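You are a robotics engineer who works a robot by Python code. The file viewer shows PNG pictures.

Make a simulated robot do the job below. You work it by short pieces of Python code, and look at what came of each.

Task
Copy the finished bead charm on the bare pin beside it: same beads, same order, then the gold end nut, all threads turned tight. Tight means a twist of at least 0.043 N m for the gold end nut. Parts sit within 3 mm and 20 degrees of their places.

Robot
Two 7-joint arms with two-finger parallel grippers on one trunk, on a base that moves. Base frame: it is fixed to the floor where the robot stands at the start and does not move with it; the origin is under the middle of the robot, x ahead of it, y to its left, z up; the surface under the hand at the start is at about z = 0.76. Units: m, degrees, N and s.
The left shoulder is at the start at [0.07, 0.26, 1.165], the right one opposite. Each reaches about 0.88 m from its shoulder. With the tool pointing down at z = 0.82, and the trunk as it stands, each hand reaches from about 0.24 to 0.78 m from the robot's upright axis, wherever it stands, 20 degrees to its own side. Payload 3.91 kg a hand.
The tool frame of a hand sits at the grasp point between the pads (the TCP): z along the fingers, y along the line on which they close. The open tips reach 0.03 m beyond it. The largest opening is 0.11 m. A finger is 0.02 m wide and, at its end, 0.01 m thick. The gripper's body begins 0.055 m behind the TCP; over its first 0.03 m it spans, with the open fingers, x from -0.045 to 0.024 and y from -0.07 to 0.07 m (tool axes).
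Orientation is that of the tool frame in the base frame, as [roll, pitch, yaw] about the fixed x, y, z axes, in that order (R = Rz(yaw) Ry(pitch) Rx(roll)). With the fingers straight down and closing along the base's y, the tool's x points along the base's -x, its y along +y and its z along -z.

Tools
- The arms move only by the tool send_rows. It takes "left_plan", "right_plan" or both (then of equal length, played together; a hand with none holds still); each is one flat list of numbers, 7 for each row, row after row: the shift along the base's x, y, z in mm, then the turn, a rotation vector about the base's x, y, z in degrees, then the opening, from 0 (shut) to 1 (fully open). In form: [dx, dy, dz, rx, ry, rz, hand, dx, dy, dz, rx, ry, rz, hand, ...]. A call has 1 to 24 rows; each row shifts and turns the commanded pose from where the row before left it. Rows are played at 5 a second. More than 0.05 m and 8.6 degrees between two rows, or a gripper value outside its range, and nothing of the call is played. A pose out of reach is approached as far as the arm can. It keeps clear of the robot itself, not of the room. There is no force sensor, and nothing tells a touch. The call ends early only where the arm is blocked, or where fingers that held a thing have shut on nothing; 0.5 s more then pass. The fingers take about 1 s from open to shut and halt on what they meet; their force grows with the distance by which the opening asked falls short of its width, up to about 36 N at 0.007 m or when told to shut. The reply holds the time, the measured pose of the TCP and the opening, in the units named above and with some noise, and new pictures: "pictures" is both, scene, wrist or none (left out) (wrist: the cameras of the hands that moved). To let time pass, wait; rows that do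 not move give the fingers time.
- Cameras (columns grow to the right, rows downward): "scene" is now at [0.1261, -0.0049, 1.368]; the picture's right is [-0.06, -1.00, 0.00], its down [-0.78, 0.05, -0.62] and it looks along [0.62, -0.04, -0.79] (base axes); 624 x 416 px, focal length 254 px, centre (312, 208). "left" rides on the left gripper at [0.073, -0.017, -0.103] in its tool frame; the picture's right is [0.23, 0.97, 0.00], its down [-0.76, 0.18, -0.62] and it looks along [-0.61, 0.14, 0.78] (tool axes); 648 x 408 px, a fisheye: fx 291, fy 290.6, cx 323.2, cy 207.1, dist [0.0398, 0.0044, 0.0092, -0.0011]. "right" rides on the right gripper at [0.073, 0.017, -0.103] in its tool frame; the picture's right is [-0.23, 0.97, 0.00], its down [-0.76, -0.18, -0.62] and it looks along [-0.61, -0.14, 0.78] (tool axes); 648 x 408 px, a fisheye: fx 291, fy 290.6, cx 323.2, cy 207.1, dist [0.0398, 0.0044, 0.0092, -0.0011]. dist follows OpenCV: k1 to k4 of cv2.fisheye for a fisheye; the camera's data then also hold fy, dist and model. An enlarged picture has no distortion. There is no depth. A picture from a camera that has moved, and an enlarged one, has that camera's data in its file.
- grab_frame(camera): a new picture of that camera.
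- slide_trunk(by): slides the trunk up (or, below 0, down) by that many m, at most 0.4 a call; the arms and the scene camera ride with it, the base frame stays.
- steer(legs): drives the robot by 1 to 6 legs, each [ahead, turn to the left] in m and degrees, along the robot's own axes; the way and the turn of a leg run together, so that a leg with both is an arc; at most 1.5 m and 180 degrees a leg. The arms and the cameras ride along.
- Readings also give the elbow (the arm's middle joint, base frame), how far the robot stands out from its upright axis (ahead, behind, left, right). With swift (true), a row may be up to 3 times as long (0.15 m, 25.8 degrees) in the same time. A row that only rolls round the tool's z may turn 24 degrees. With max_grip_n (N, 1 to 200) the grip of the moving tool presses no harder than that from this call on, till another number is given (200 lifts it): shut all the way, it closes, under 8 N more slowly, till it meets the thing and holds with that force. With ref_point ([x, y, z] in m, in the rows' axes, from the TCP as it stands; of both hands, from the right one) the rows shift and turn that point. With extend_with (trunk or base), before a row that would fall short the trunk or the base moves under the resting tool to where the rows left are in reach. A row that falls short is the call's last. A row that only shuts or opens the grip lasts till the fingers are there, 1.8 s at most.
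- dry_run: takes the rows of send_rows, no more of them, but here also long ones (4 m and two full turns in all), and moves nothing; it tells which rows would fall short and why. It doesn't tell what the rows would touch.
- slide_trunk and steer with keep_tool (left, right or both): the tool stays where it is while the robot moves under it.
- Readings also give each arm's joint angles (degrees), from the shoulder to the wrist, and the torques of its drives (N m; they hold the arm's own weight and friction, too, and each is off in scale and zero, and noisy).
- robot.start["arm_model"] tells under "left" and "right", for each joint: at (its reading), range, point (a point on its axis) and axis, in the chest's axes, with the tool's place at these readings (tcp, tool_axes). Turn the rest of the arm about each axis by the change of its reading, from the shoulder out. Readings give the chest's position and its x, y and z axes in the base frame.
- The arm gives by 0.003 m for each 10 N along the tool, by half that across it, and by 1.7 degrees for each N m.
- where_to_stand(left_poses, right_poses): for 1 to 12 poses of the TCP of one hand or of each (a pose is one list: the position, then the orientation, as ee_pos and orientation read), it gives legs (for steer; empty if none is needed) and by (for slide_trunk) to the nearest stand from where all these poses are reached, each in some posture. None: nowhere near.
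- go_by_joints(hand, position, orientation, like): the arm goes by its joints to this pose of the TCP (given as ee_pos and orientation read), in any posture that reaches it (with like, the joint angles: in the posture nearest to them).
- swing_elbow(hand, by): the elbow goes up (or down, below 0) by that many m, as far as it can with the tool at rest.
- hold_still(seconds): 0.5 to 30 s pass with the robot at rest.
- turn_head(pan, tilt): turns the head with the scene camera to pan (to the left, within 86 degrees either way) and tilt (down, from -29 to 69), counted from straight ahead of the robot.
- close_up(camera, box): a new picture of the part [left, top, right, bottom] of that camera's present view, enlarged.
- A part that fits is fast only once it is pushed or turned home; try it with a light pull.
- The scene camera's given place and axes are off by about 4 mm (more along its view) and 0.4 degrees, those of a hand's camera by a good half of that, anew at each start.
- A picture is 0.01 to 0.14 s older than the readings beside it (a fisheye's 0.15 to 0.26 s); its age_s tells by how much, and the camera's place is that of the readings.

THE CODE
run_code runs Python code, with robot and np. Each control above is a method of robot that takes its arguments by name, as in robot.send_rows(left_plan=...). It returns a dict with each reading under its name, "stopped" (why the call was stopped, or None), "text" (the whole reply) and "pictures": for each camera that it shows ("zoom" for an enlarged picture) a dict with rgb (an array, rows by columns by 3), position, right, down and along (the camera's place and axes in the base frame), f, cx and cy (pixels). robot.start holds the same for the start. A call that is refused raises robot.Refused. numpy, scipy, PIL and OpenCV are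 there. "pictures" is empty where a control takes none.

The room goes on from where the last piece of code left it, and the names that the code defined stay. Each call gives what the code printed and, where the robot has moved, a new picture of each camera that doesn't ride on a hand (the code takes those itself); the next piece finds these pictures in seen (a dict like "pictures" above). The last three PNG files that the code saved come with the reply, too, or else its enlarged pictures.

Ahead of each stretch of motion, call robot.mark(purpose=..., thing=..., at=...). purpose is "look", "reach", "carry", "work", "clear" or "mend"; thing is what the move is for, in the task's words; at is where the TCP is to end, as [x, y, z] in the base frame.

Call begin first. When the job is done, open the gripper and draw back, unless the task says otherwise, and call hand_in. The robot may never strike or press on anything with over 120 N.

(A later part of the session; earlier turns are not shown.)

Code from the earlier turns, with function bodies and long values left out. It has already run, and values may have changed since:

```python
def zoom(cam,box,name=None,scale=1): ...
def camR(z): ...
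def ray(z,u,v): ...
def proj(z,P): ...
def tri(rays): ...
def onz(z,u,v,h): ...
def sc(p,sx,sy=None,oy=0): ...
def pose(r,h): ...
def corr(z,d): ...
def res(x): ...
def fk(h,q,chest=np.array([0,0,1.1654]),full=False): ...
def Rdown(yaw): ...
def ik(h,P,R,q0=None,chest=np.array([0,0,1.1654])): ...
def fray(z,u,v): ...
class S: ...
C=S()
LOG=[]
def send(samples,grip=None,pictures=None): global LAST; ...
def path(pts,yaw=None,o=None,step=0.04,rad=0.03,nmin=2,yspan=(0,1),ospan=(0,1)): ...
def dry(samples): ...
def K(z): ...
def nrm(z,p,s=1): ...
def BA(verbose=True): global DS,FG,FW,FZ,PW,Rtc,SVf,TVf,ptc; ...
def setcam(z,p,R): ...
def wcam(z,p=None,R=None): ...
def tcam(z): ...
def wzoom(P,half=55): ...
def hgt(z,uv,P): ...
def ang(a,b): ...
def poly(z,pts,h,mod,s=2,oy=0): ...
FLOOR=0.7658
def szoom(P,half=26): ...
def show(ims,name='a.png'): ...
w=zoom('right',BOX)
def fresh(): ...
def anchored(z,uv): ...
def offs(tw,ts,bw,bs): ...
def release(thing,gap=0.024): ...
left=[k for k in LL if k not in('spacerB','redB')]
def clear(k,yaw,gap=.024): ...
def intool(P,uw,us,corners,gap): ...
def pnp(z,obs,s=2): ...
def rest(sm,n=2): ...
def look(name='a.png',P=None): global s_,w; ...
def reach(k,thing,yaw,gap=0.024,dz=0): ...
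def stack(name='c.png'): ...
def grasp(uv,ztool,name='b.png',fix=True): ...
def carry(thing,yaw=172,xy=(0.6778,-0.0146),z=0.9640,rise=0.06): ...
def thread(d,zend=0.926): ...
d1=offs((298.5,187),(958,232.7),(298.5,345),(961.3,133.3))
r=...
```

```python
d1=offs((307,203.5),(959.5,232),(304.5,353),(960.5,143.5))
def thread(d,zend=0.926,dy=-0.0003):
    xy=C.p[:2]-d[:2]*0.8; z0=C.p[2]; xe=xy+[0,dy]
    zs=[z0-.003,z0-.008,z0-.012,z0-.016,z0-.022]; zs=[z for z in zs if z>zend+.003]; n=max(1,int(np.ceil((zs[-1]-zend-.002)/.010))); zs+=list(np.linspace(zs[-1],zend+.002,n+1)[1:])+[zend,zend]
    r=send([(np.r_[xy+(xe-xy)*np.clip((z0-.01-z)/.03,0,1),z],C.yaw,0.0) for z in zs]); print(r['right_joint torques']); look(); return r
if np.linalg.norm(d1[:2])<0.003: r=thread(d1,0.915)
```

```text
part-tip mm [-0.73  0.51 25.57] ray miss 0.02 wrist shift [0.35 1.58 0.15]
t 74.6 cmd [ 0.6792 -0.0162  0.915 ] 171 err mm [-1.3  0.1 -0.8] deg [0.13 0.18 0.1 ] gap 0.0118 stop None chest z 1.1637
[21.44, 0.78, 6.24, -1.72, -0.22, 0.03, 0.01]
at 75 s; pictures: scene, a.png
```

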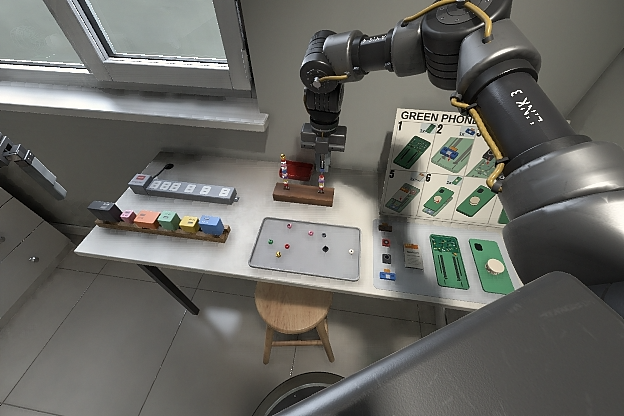

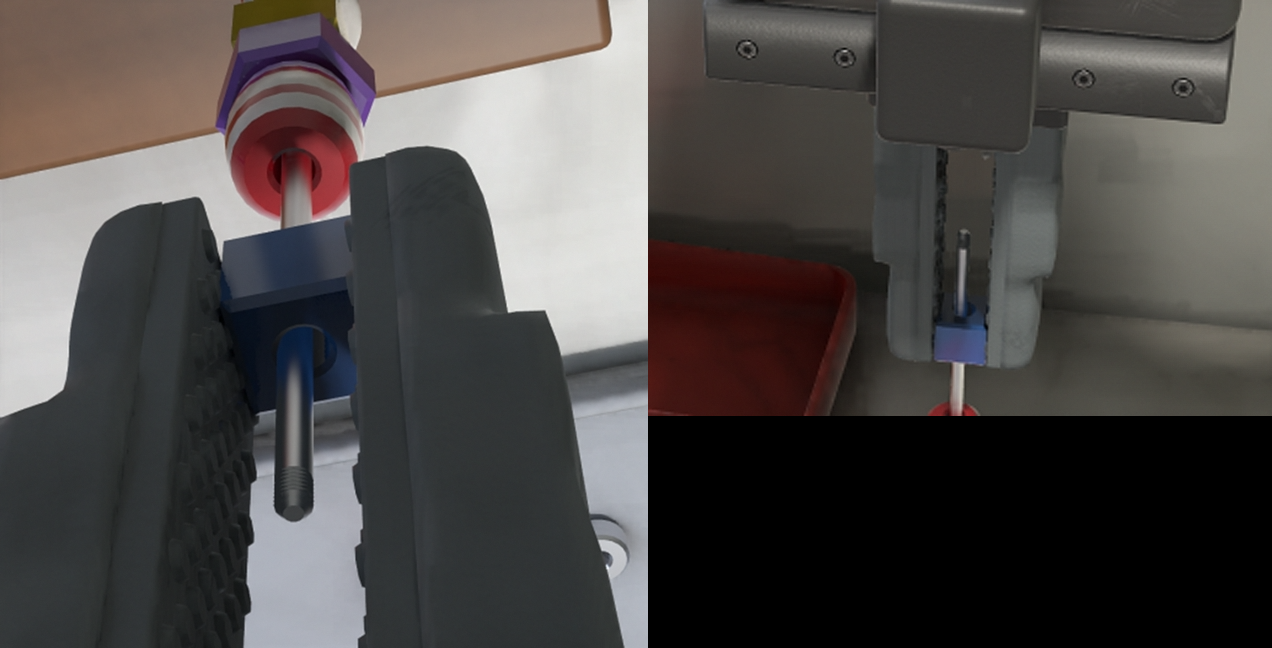

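```python
r=release('blue cube bead',gap=0.0215); left.remove('blue'); stack()
OFF=np.array([-0.0003,0.0014,-0.0005])
r=reach('whiteB','white bead',171,gap=0.0215)
look(P=PW['whiteB']); stack()
print(proj(tcam(w),[0,0,0.021]))
```

```text
t 75.4 cmd [ 0.6792 -0.0162  0.915 ] 171 err mm [-0.4  0.8 -0.4] deg [0.11 0.08 0.1 ] gap 0.0218 stop None chest z 1.1637
t 78.5 cmd [ 0.4791 -0.0909  0.7958] 171 err mm [1.5 2.1 5.8] deg [-0.33 -0.15 -0.1 ] gap 0.0217 stop None chest z 1.164
[299.6501 315.5417]
at 79 s; pictures: scene, a.png, c.png
```

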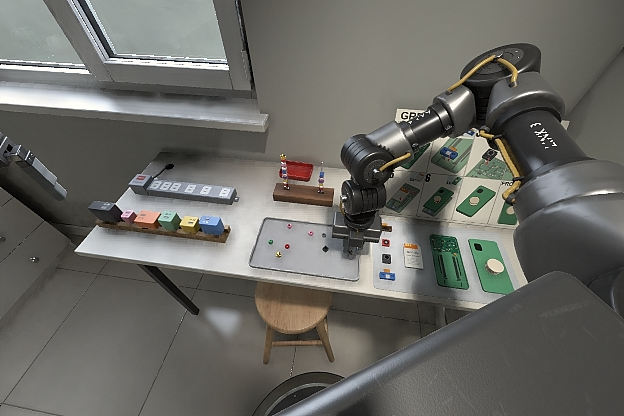

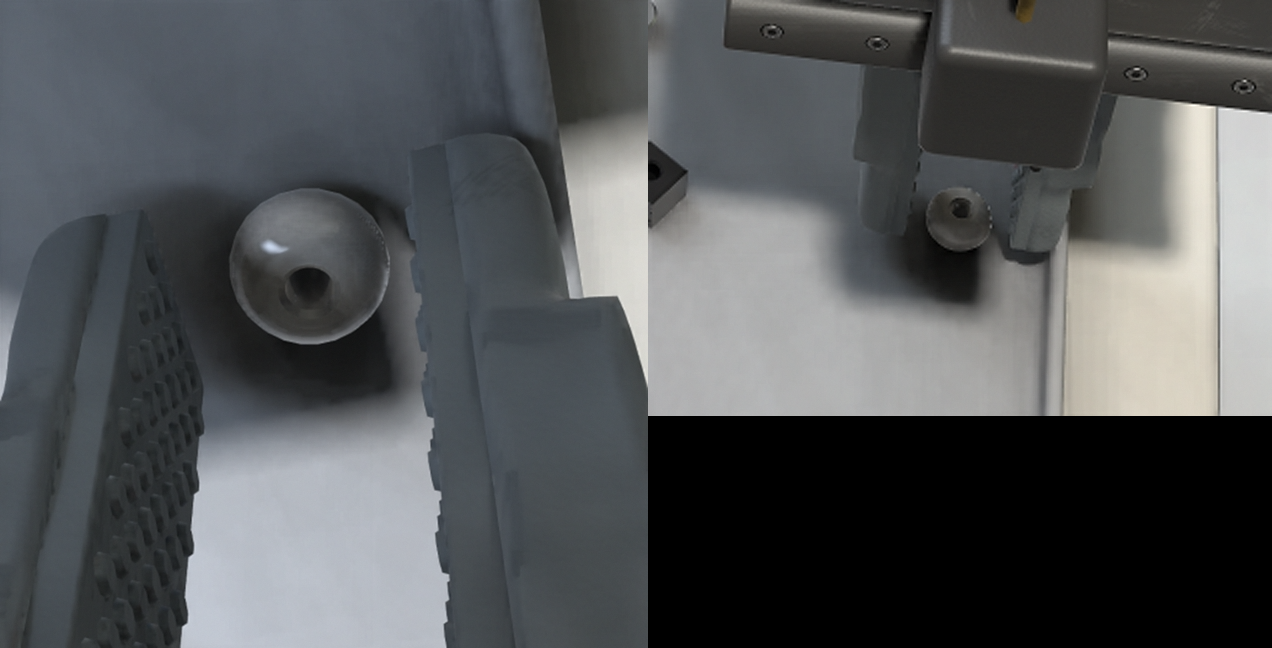

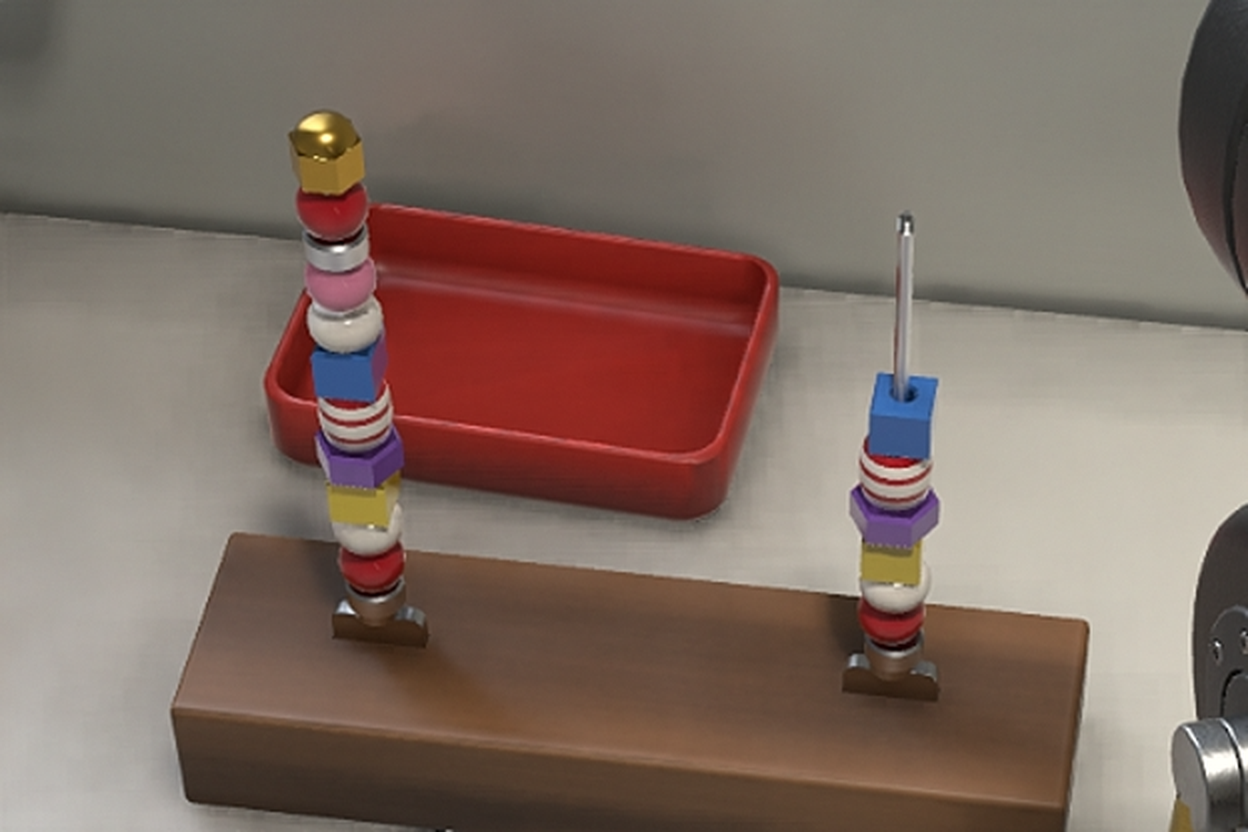

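```python
print(r['text'])
for p,y,rr in LOG:
    if p[2]<0.8: print(p,rr['right_joint angles'],rr['right_joint torques'])
z=szoom(PW['whiteB']+[0,-.015,0],half=13); z2=zoom('right',[325,115,405,195]); show([z2['rgb'],z['rgb']])
zl=robot.grab_frame(camera='left')['pictures']['left']; u,v=proj(zl,PW['whiteB']); print(u,v)
if 20<u<628 and 20<v<388: zoom('left',[u-20,v-20,u+20,v+20],'b.png',1.5)
```

```text
clock: 78.5
left_ee_pos: [0.3994, 0.4909, 1.0863]
left_orientation: [-180.0, 0.0, -157.8]
left_finger_gap: 0.1099
left_joint angles: [126.0, 31.9, -117.7, 89.3, -83.7, 30.0, 141.6]
left_joint torques: [27.86, -2.62, 5.2, -3.32, -0.1, 0.19, -0.07]
left_elbow: [0.1618, 0.5346, 1.3503]
right_ee_pos: [0.4806, -0.0888, 0.8016]
right_orientation: [179.7, -0.2, -9.1]
right_finger_gap: 0.0217
right_joint angles: [95.5, 36.8, -122.7, 122.6, -62.8, -11.4, 22.8]
right_joint torques: [12.67, 0.32, 4.54, 0.57, 0.63, 0.36, -0.04]
right_elbow: [0.5347, -0.2869, 1.1797]
right joints allow a turn about the tool's z of: [150.0, -190.0]
trunk travel left (down, up): [-0.675, 0.265]
robot x, y, heading: [-0.0026, -0.002, 22.2]
stands out: [0.608, 0.284, 0.519, 0.544]
chest position: [-0.0004, 0.0013, 1.164]
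chest axes: [[0.9268, 0.3756, 0.0006], [-0.3756, 0.9268, -0.0004], [-0.0007, 0.0002, 1.0]]
head pan, tilt: [-22.9, 50.1]
[ 0.4704 -0.0471  0.7957] [96.8, 28.5, -125.4, 120.7, -58.9, -10.2, 9.6] [17.93, 2.19, 6.87, 0.67, -0.07, -0.03, -0.05]
[ 0.4704 -0.0471  0.7957] [96.7, 28.6, -125.4, 120.7, -58.9, -10.3, 9.5] [18.3, 2.22, 6.23, 0.57, -0.2, -0.05, -0.11]
[ 0.4493 -0.0074  0.7958] [95.5, 21.4, -123.4, 119.7, -59.9, -10.3, 11.4] [17.5, 1.28, 6.85, -0.35, -0.05, -0.03, -0.01]
[ 0.4502 -0.008   0.7958] [95.5, 21.6, -123.5, 119.5, -59.8, -10.3, 10.6] [17.52, 1.21, 6.89, 0.41, 0.03, 0.17, -0.22]
[ 0.5283 -0.0512  0.7958] [96.4, 30.9, -124.5, 109.6, -58.7, -4.6, 15.6] [18.81, 3.04, 6.53, 0.31, -0.04, -0.01, -0.09]
[ 0.5282 -0.0525  0.7958] [96.4, 31.3, -124.5, 109.8, -58.7, -4.8, 15.4] [18.93, 1.83, 6.24, 0.13, -0.08, 0.11, -0.13]
[0.4634 0.0241 0.7958] [95.2, 17.8, -122.3, 113.5, -59.9, -7.2, 16.4] [18.75, 1.38, 6.64, 0.19, -0.03, 0.07, 0.03]
[0.4635 0.026  0.7958] [95.1, 17.4, -122.2, 113.0, -59.9, -7.0, 16.3] [18.48, 2.33, 6.27, -0.78, -0.17, -0.01, 0.02]
[0.5503 0.1261 0.7958] [95.0, 4.4, -124.3, 80.2, -57.2, 10.3, -4.9] [22.18, 3.33, 5.83, -1.38, -0.12, -0.06, -0.05]
[0.5505 0.1251 0.7958] [95.0, 4.6, -124.2, 80.5, -57.3, 10.2, -4.9] [22.36, 1.66, 5.95, -1.98, -0.12, -0.02, -0.08]
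[ 0.5276 -0.0948  0.7958] [93.8, 39.0, -119.9, 112.8, -63.4, -7.3, 11.3] [19.14, 2.27, 7.03, 0.33, -0.17, 0.02, -0.08]
[ 0.5273 -0.0957  0.7958] [93.9, 39.3, -119.9, 113.0, -63.5, -7.4, 11.3] [17.15, 1.73, 6.93, 1.3, 0.03, 0.06, -0.09]
[0.4612 0.0709 0.7958] [94.1, 11.5, -119.5, 106.3, -61.5, -3.8, 14.6] [19.39, 1.66, 6.45, -0.1, -0.21, 0.11, -0.16]
[0.4608 0.0701 0.7958] [94.2, 11.6, -119.4, 106.4, -61.5, -3.7, 14.6] [19.91, 2.79, 7.03, -0.06, -0.16, 0.08, 0.05]
[ 0.4791 -0.0909  0.7958] [95.5, 36.8, -122.7, 122.6, -62.8, -11.4, 22.8] [12.67, 0.32, 4.54, 0.57, 0.63, 0.36, -0.04]
1.7984613651868244 -46.488331501247785
at 79 s; pictures: a.png
```

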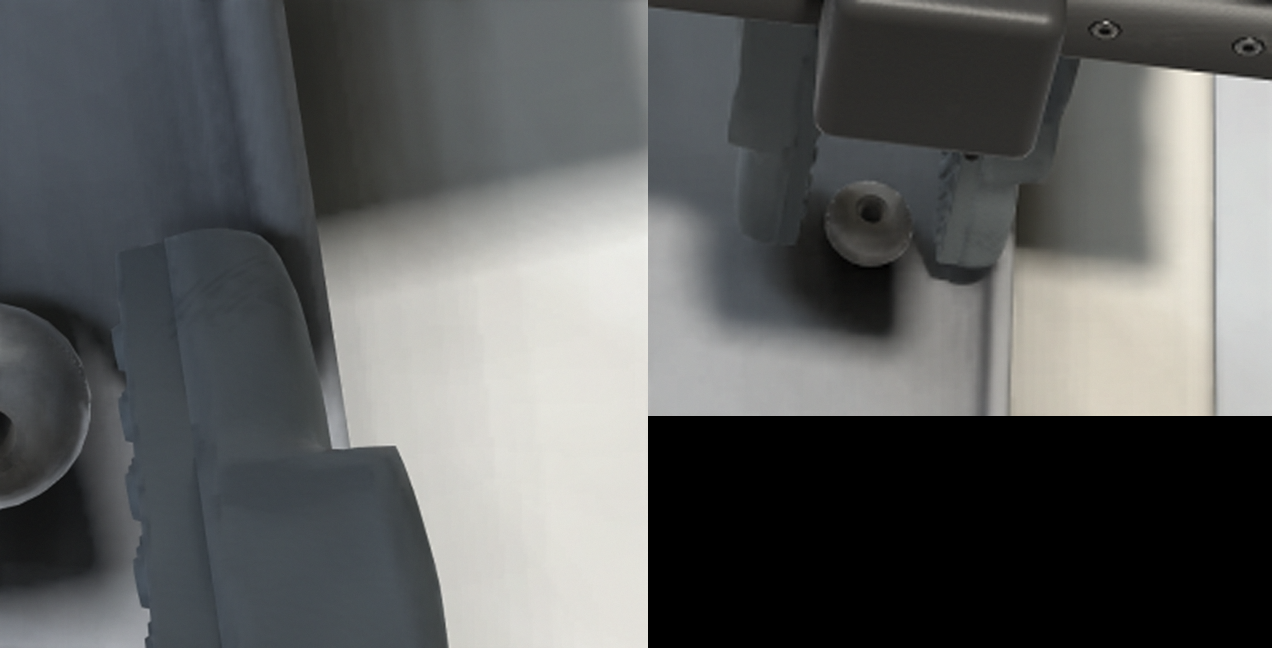

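```python
T=np.r_[PW['whiteB'][:2],FLOOR+0.0295]-np.array([-0.0003,0.0012,-0.0005])
robot.mark(purpose='mend',thing='white bead',at=[float(v) for v in T])
g_=0.0245/.11
sm=[(T+[0,0,.009],171,C.o),(T+[0,0,.015],173,C.o)]+[(T+[0,0,dz],y,g_) for dz,y in zip([.017,.017,.017,.017,.016,.015,.014,.012,.008],np.linspace(181,246,9))]+[(T+[0,0,.003],248,g_),(T,248,g_)]
r=send(rest(sm)); print(r['right_joint torques'])
look(P=PW['whiteB'])
```

```text
t 81.6 cmd [ 0.4791 -0.0907  0.7958] 248 err mm [-0.2  0.6 -0.7] deg [ 0.04  0.09 -0.1 ] gap 0.0246 stop None chest z 1.1665
[16.67, 2.44, 6.16, 0.47, 0.01, 0.01, 0.04]
at 82 s; pictures: scene, a.png
```

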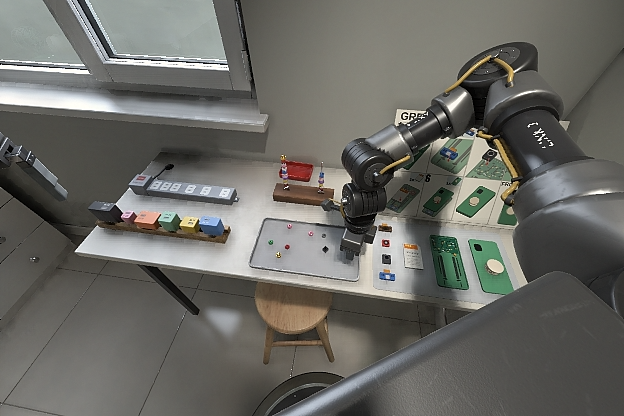

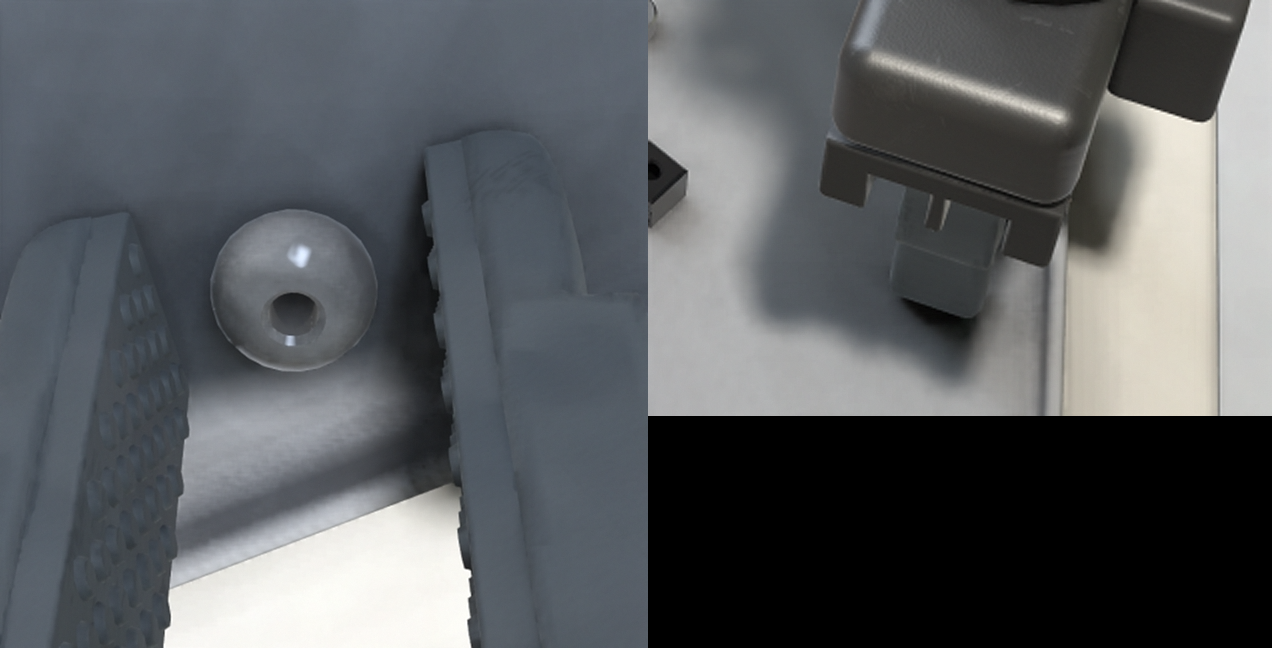

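```python
r=grasp((294.5,313.5),0.021)
if 0.012<r['right_finger_gap']<0.015:
    r=carry('white bead',yaw=172,xy=(0.6786,-0.0152)); look()
```

```text
part in tool mm [ 0.3032 -0.3859 21.    ]
t 83.0 cmd [ 0.4791 -0.0907  0.7958] 248 err mm [-0.1  0.8 -1.1] deg [ 0.04  0.09 -0.1 ] gap 0.0132 stop None chest z 1.1665
t 86.3 cmd [ 0.6786 -0.0152  0.964 ] 172 err mm [1.5 2.3 1.2] deg [ 0.  -0.   0.1] gap 0.0132 stop None chest z 1.1638
at 86 s; pictures: scene, b.png, a.png
```

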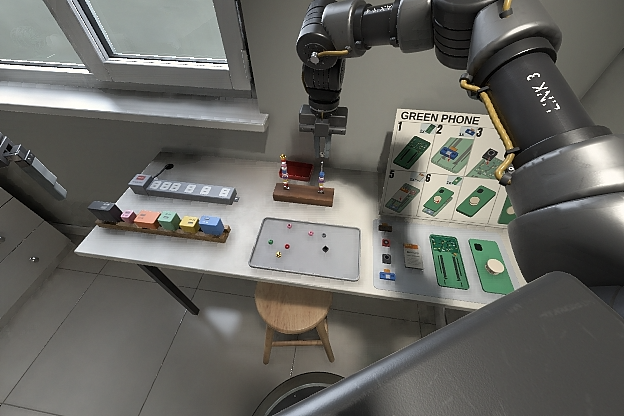

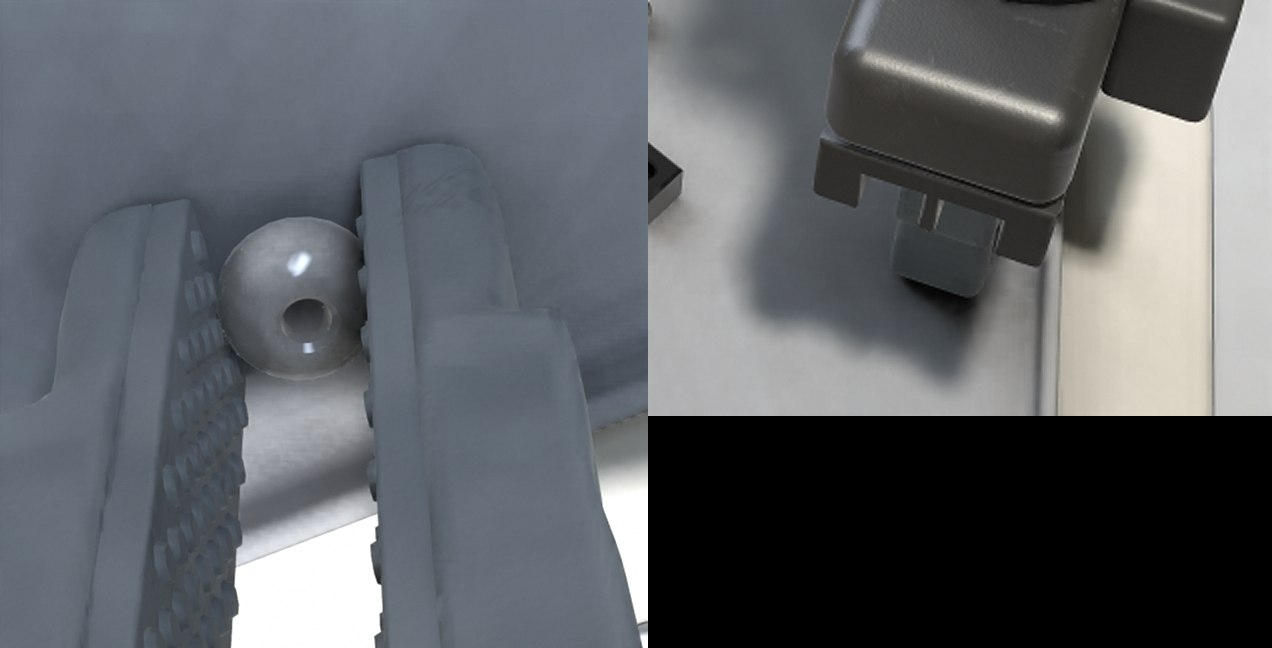

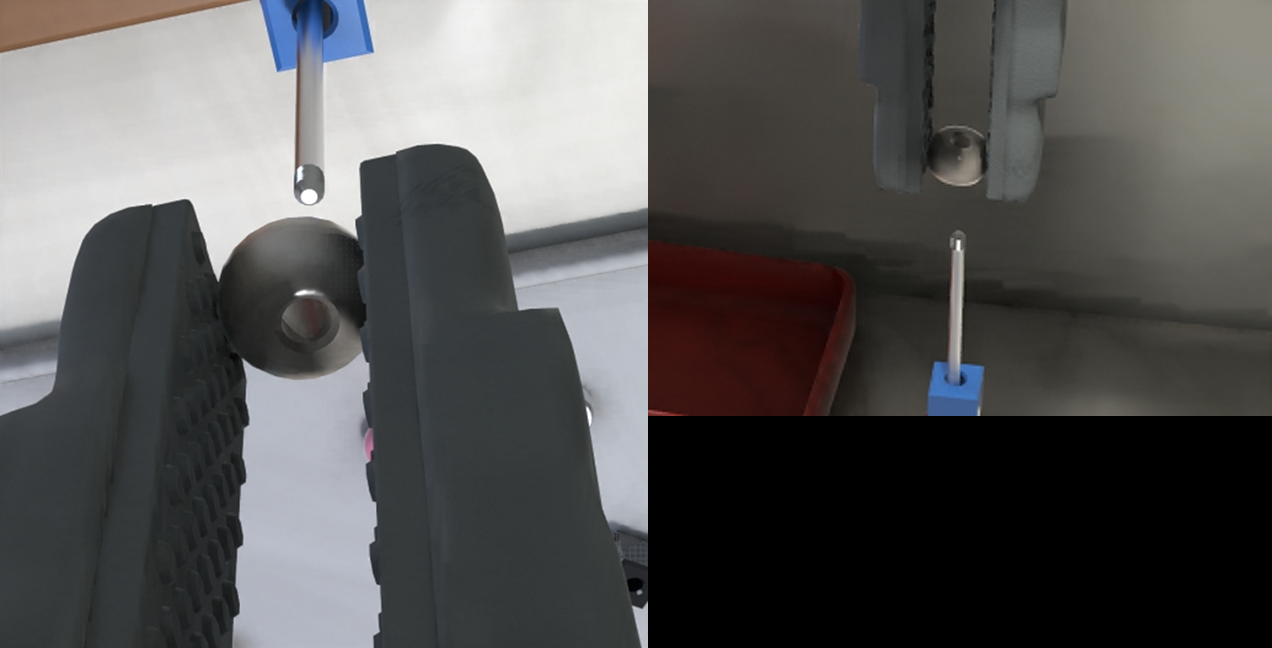

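```python
d1=offs((309,196.5),(958.3,233),(307.5,320),(961,140))
d2=offs((309,196.5),(958.3,233),(301,298),(958.5,156))
if np.linalg.norm(d2[:2])<0.003: r=thread(d2*[1,.75,1],0.930,dy=0.0002)
```

```text
part-tip mm [ 1.36 -0.4  25.12] ray miss 0.47 wrist shift [-0.16  1.72  0.41]
part-tip mm [ 1.22  0.28 20.87] ray miss 0.23 wrist shift [-0.16  1.72  0.41]
t 88.1 cmd [ 0.6776 -0.0152  0.93  ] 172 err mm [-0.6  1.4 -0.4] deg [ 0.  -0.   0.1] gap 0.0132 stop None chest z 1.1638
[22.13, 0.58, 6.42, -2.62, -0.13, -0.05, -0.14]
at 88 s; pictures: scene, a.png
```

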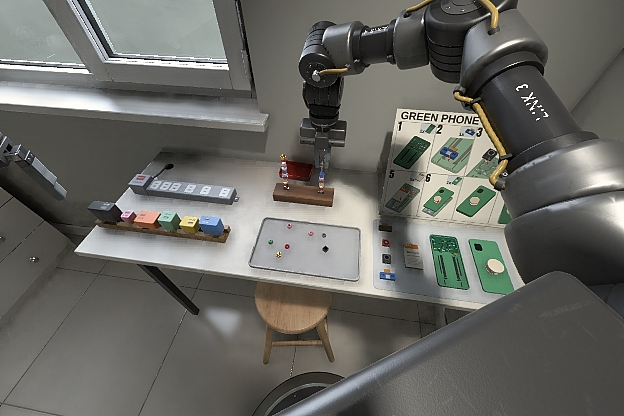

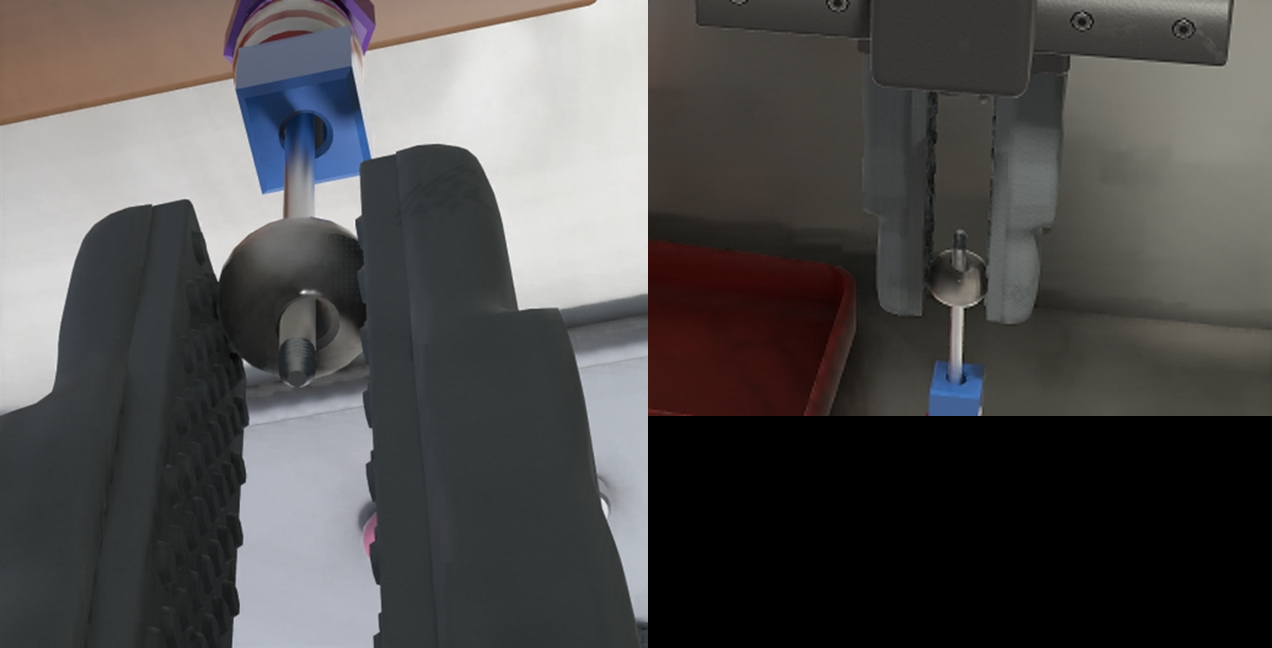

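```python
r=release('white bead',gap=0.024); left.remove('whiteB'); stack()
OFF=np.array([-0.0002,0.0014,-0.0005])
r=reach('pinkround','pink round bead',172,gap=0.024)
look(P=PW['pinkround']); print(r['right_joint torques'])
print(proj(tcam(w),[0,0,0.018]))
```

```text
t 88.7 cmd [ 0.6776 -0.0152  0.93  ] 172 err mm [-0.3  1.6 -0.7] deg [ 0.  -0.   0.1] gap 0.0235 stop None chest z 1.1638
t 91.4 cmd [0.5658 0.0795 0.7958] 172 err mm [-0.4  2.7 -0.5] deg [ 0.  -0.   0.1] gap 0.0235 stop None chest z 1.1631
[21.94, 2.75, 7.15, -1.26, -0.08, -0.09, -0.08]
[299.4883 334.201 ]
at 91 s; pictures: scene, c.png, a.png
```

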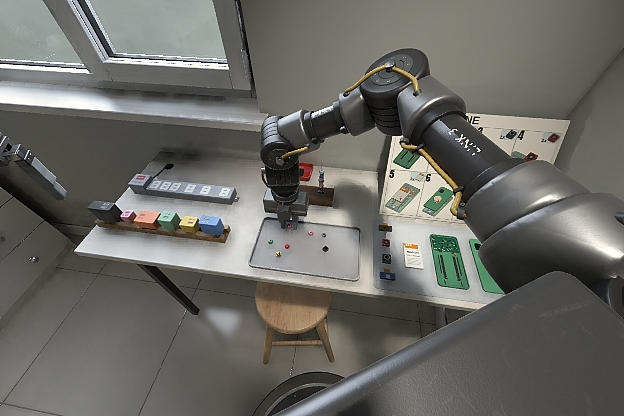

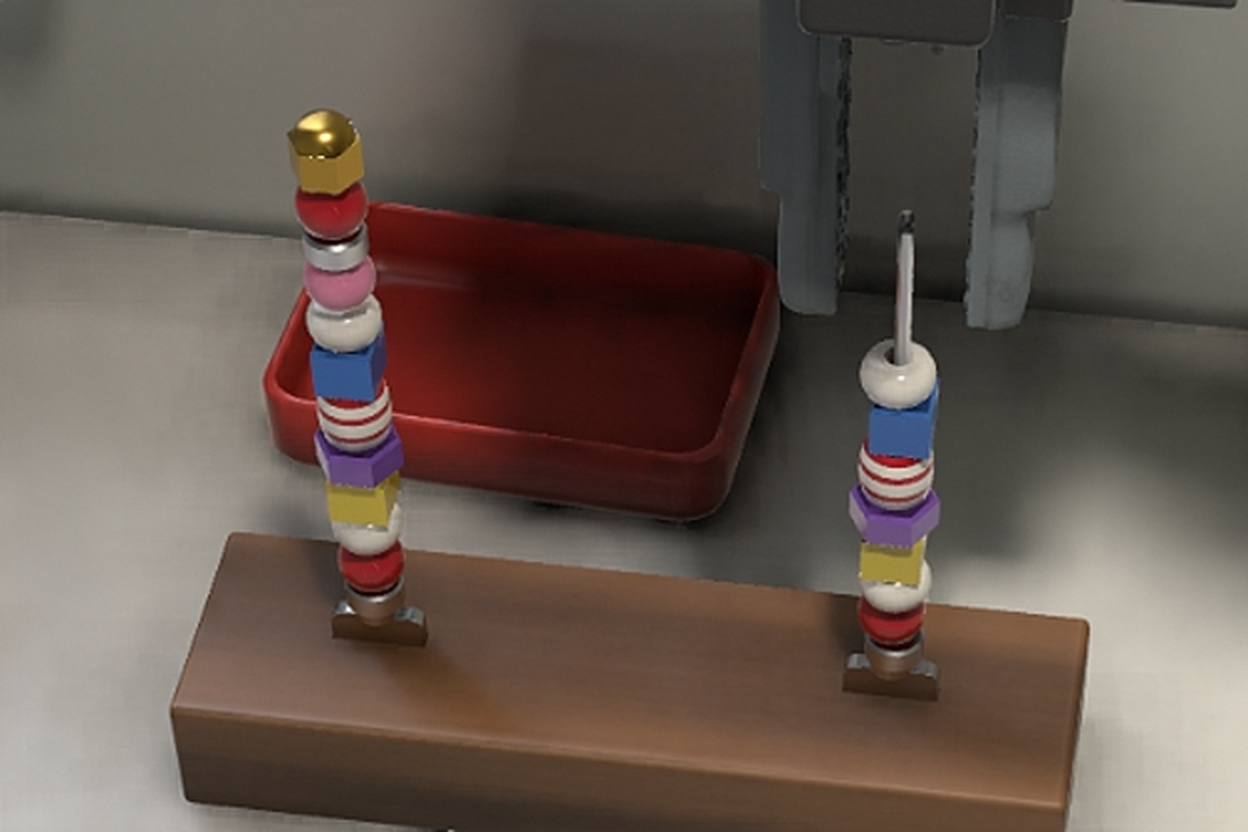

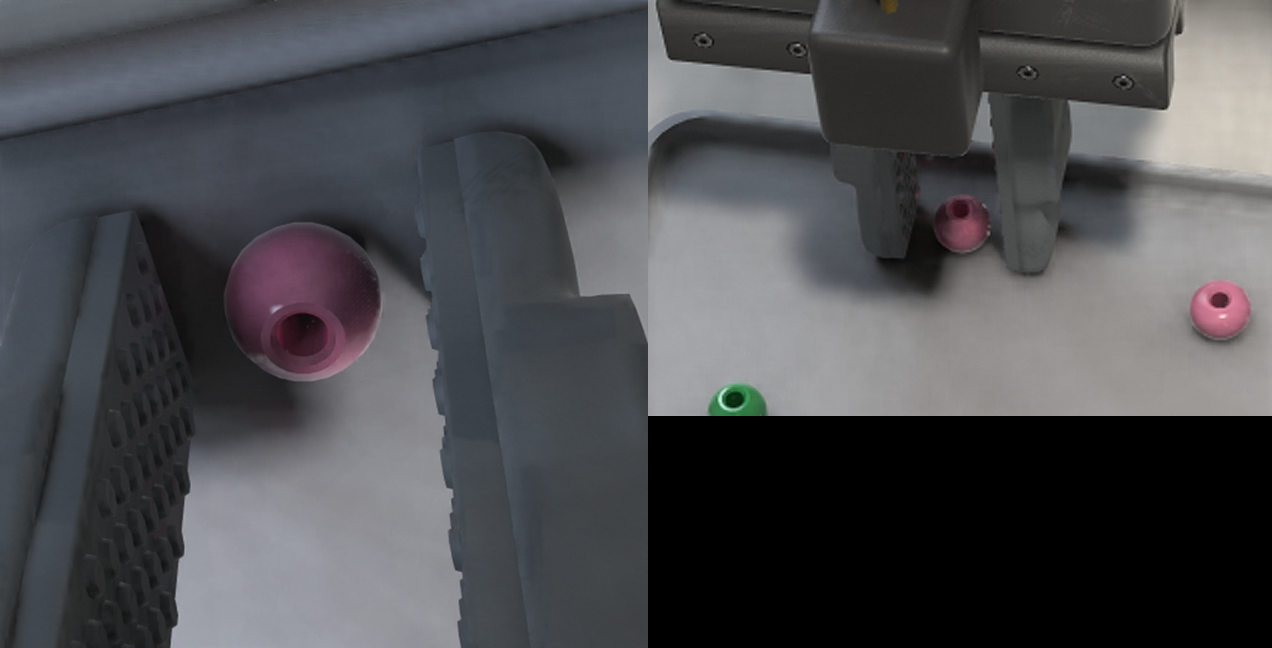

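```python
r=grasp((302.5,334.5),0.018)
if 0.012<r['right_finger_gap']<0.015:
    r=carry('pink round bead',yaw=172,xy=(0.6782,-0.0152),rise=0.10); look()
```

```text
part in tool mm [-0.0882  0.2429 18.    ]
t 92.6 cmd [0.5658 0.0795 0.7958] 172 err mm [ 1.5  1.4 -0.5] deg [ 0.  -0.   0.1] gap 0.0134 stop None chest z 1.1631
t 95.1 cmd [ 0.6782 -0.0152  0.964 ] 172 err mm [ 0.   1.4 -2.5] deg [-0.1   0.01  0.1 ] gap 0.0133 stop None chest z 1.1658
at 95 s; pictures: scene, b.png, a.png
```

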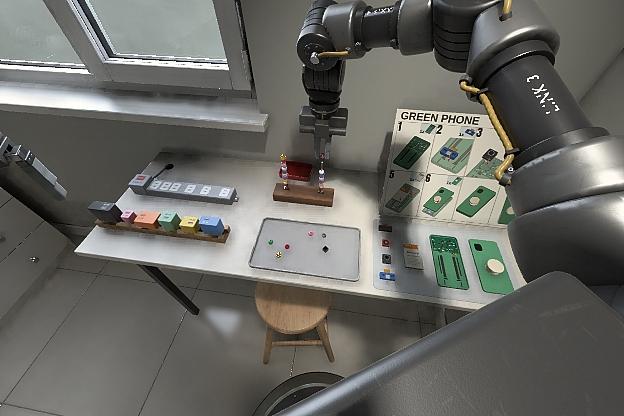

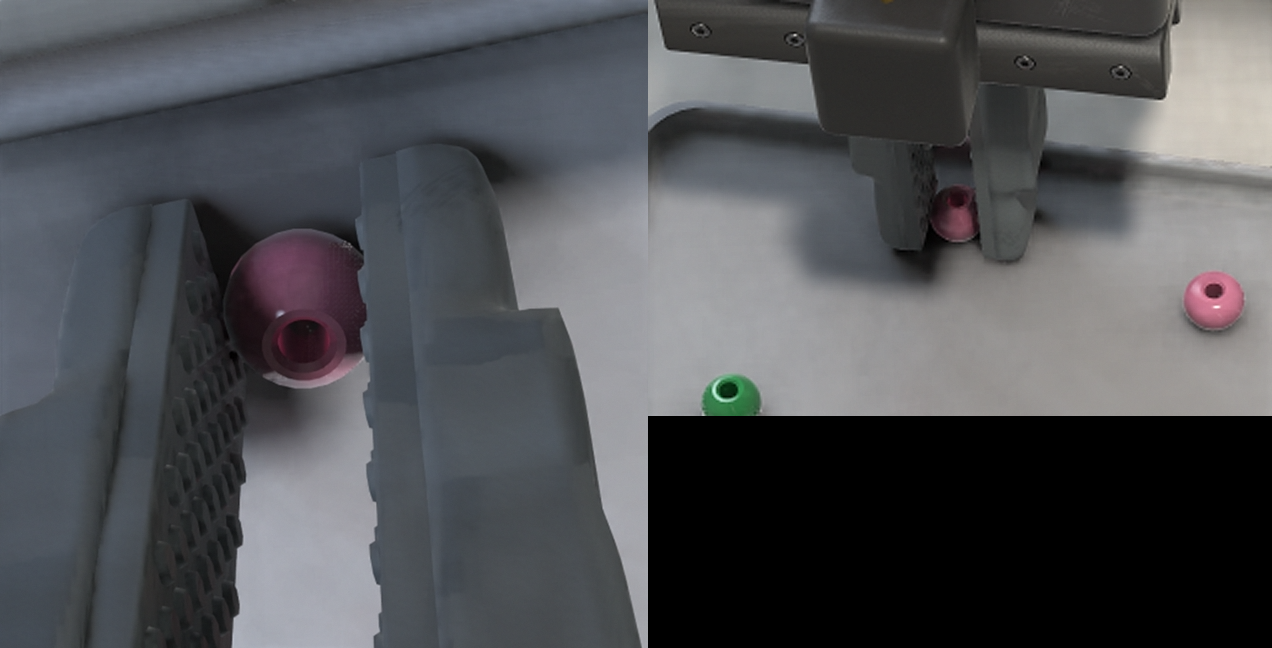

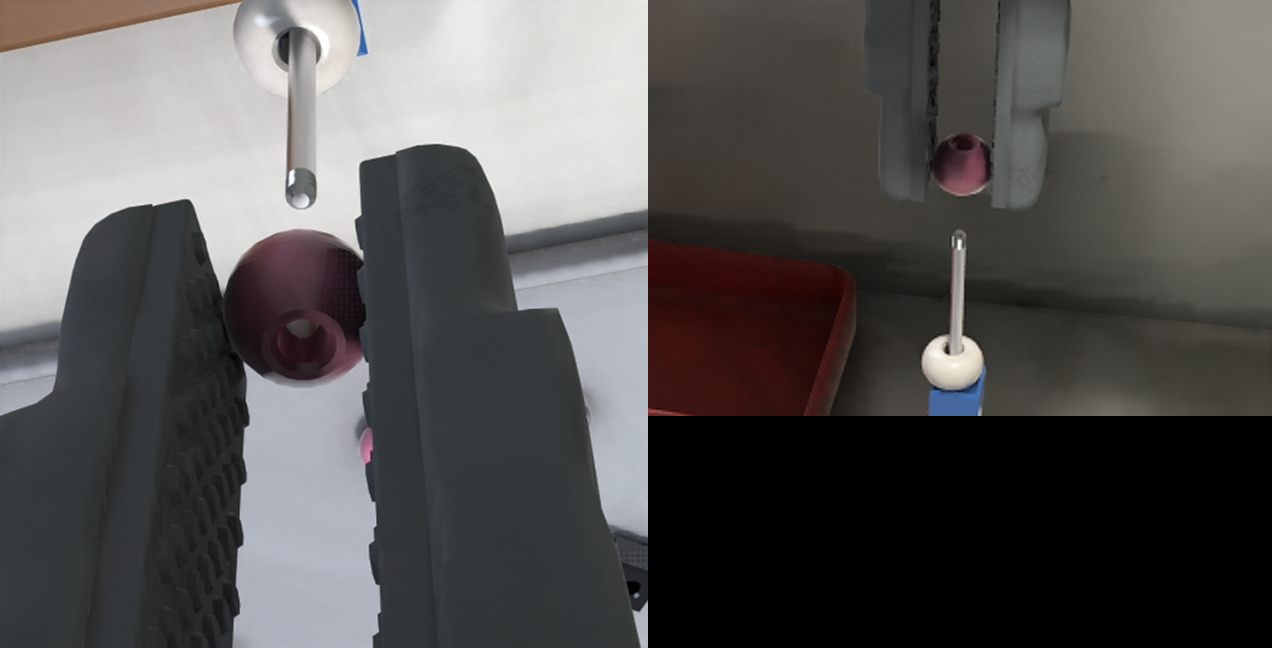

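```python
d1=offs((301,200.5),(959.5,232.3),(304,345),(964.3,143.5))
d2=offs((301,200.5),(959.5,232.3),(303,308),(963,164.5))
if np.linalg.norm(d2[:2])<0.003: r=thread(d2*[1,.75,1],0.928,dy=0)
```

```text
part-tip mm [-0.48 -0.2  25.56] ray miss 0.14 wrist shift [0.2  0.89 0.08]
part-tip mm [-0.35 -0.14 19.63] ray miss 0.09 wrist shift [0.2  0.89 0.08]
t 97.1 cmd [ 0.6785 -0.0151  0.928 ] 172 err mm [-0.2  1.2 -1. ] deg [-0.1   0.01  0.1 ] gap 0.0133 stop None chest z 1.1658
[22.36, 0.72, 6.1, -2.22, 0.1, -0.17, -0.05]
at 97 s; pictures: scene, a.png
```

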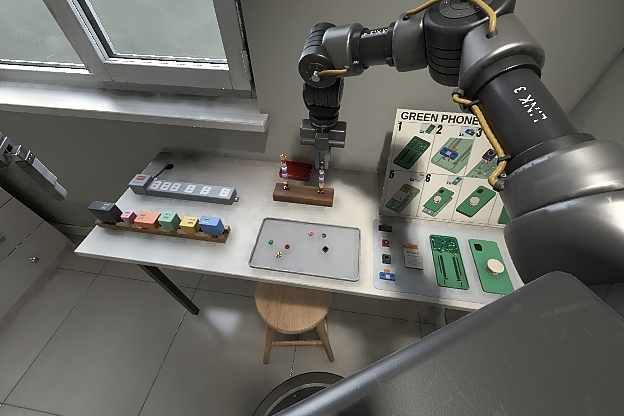

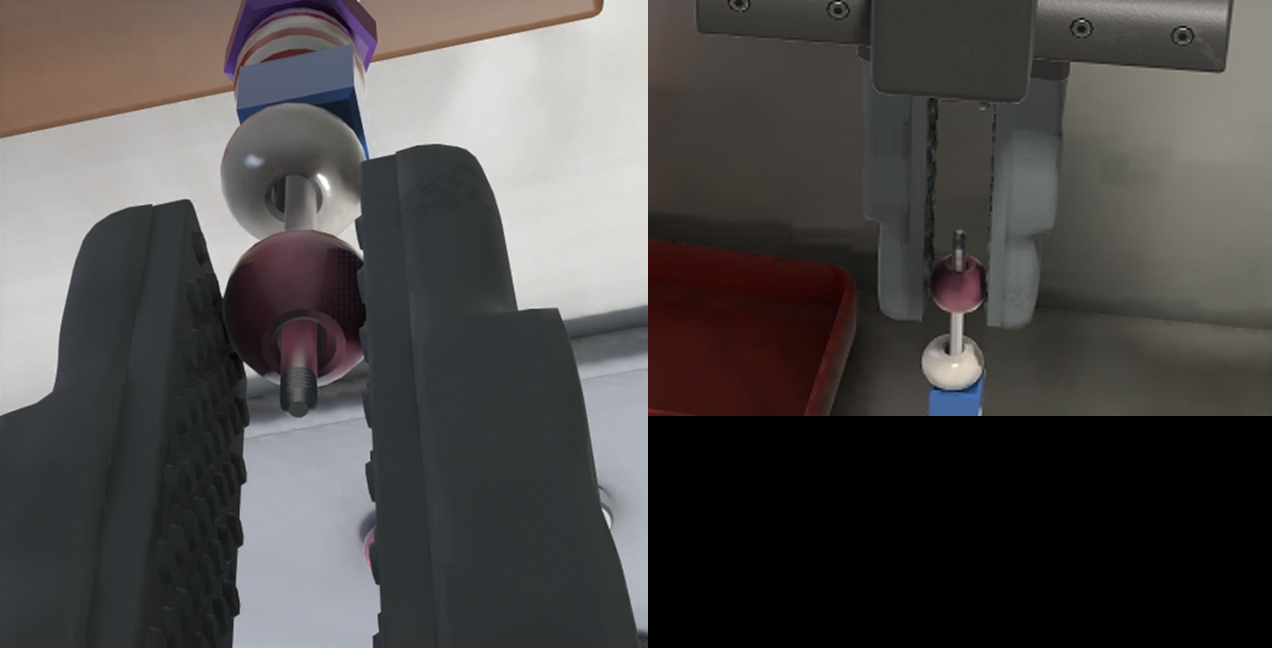

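```python
r=release('pink round bead',gap=0.0215); left.remove('pinkround'); stack()
OFF=np.array([-0.0002,0.0016,-0.0005])
r=reach('spacerA','silver spacer bead',172,gap=0.0215)
look(P=PW['spacerA']); print(r['right_joint torques'])
print(proj(tcam(w),[0,0,0.0236]))
```

```text
t 97.7 cmd [ 0.6785 -0.0151  0.928 ] 172 err mm [ 0.1 -0.5 -0.5] deg [-0.1   0.01  0.1 ] gap 0.0212 stop None chest z 1.1658
t 100.4 cmd [ 0.5351 -0.0198  0.7958] 172 err mm [ 0.8 -0.  -2.3] deg [-0.1   0.01  0.1 ] gap 0.0212 stop None chest z 1.1656
[18.71, 2.65, 6.49, -0.05, -0.12, -0.07, -0.12]
[299.7861 299.8578]
at 100 s; pictures: scene, c.png, a.png
```

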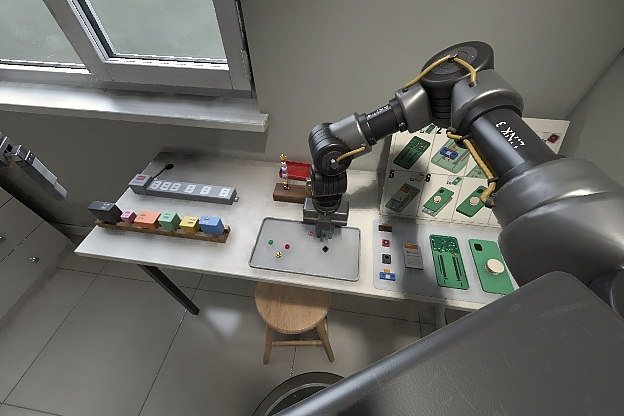

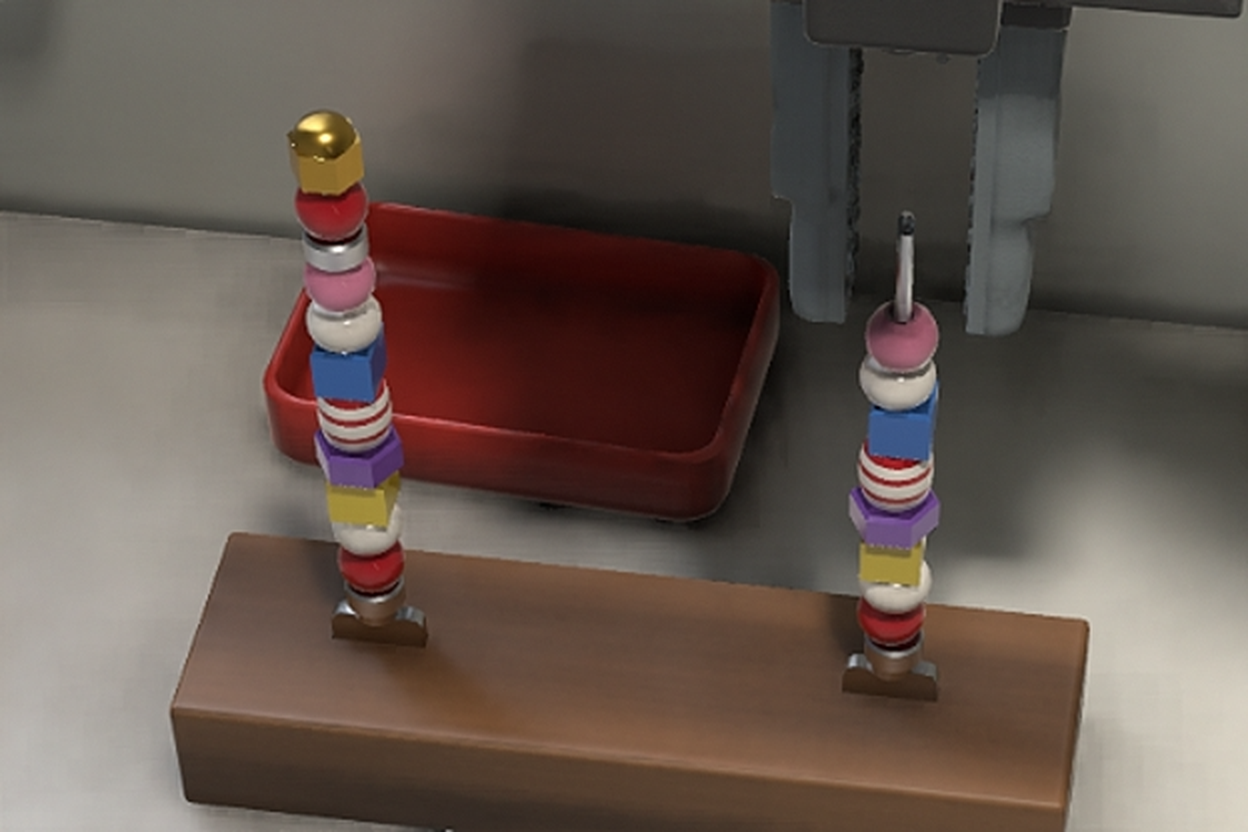

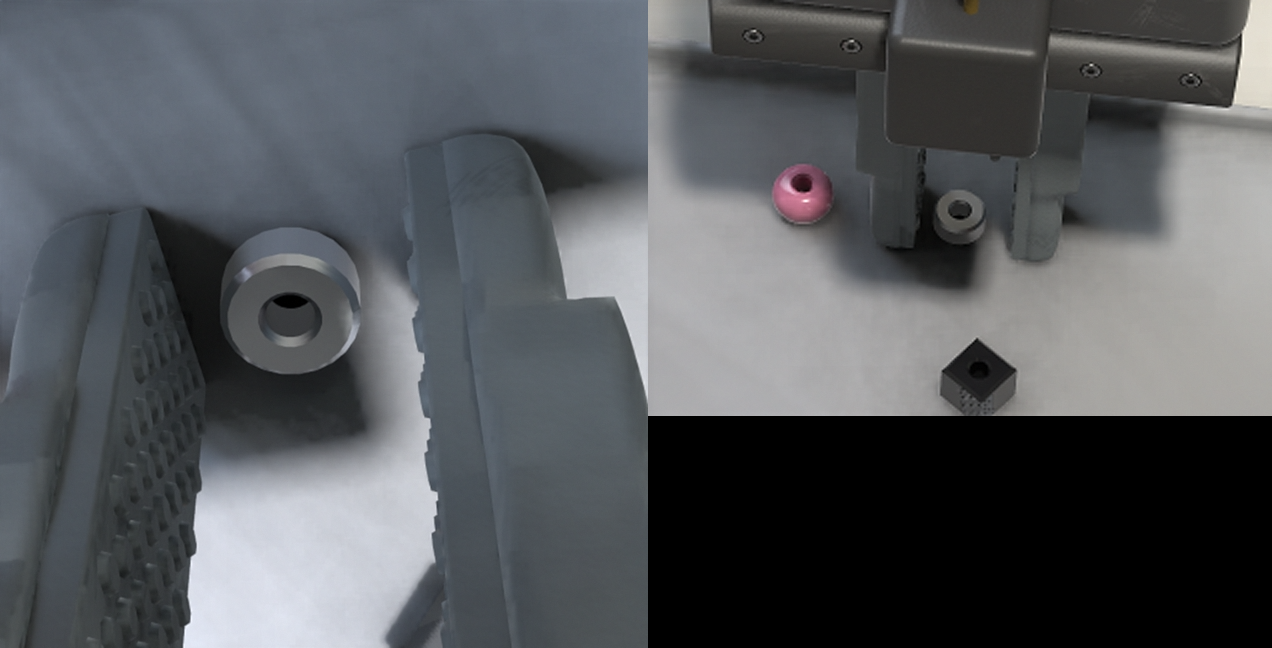

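```python
r=grasp((290.5,315),0.023,fix=False)
if 0.011<r['right_finger_gap']<0.013:
    r=carry('silver spacer bead',yaw=172,xy=(0.6786,-0.0151),rise=0.07); look()
```

```text
part in tool mm [-0.9629 -1.0696 23.    ]
t 101.6 cmd [ 0.5351 -0.0198  0.7958] 172 err mm [ 1.2  0.2 -2.3] deg [-0.09  0.11  0.1 ] gap 0.0118 stop None chest z 1.1656
t 104.1 cmd [ 0.6786 -0.0151  0.964 ] 172 err mm [ 0.3 -0.3 -1.8] deg [-0.09  0.11  0.1 ] gap 0.0118 stop None chest z 1.1634
at 104 s; pictures: scene, b.png, a.png
```

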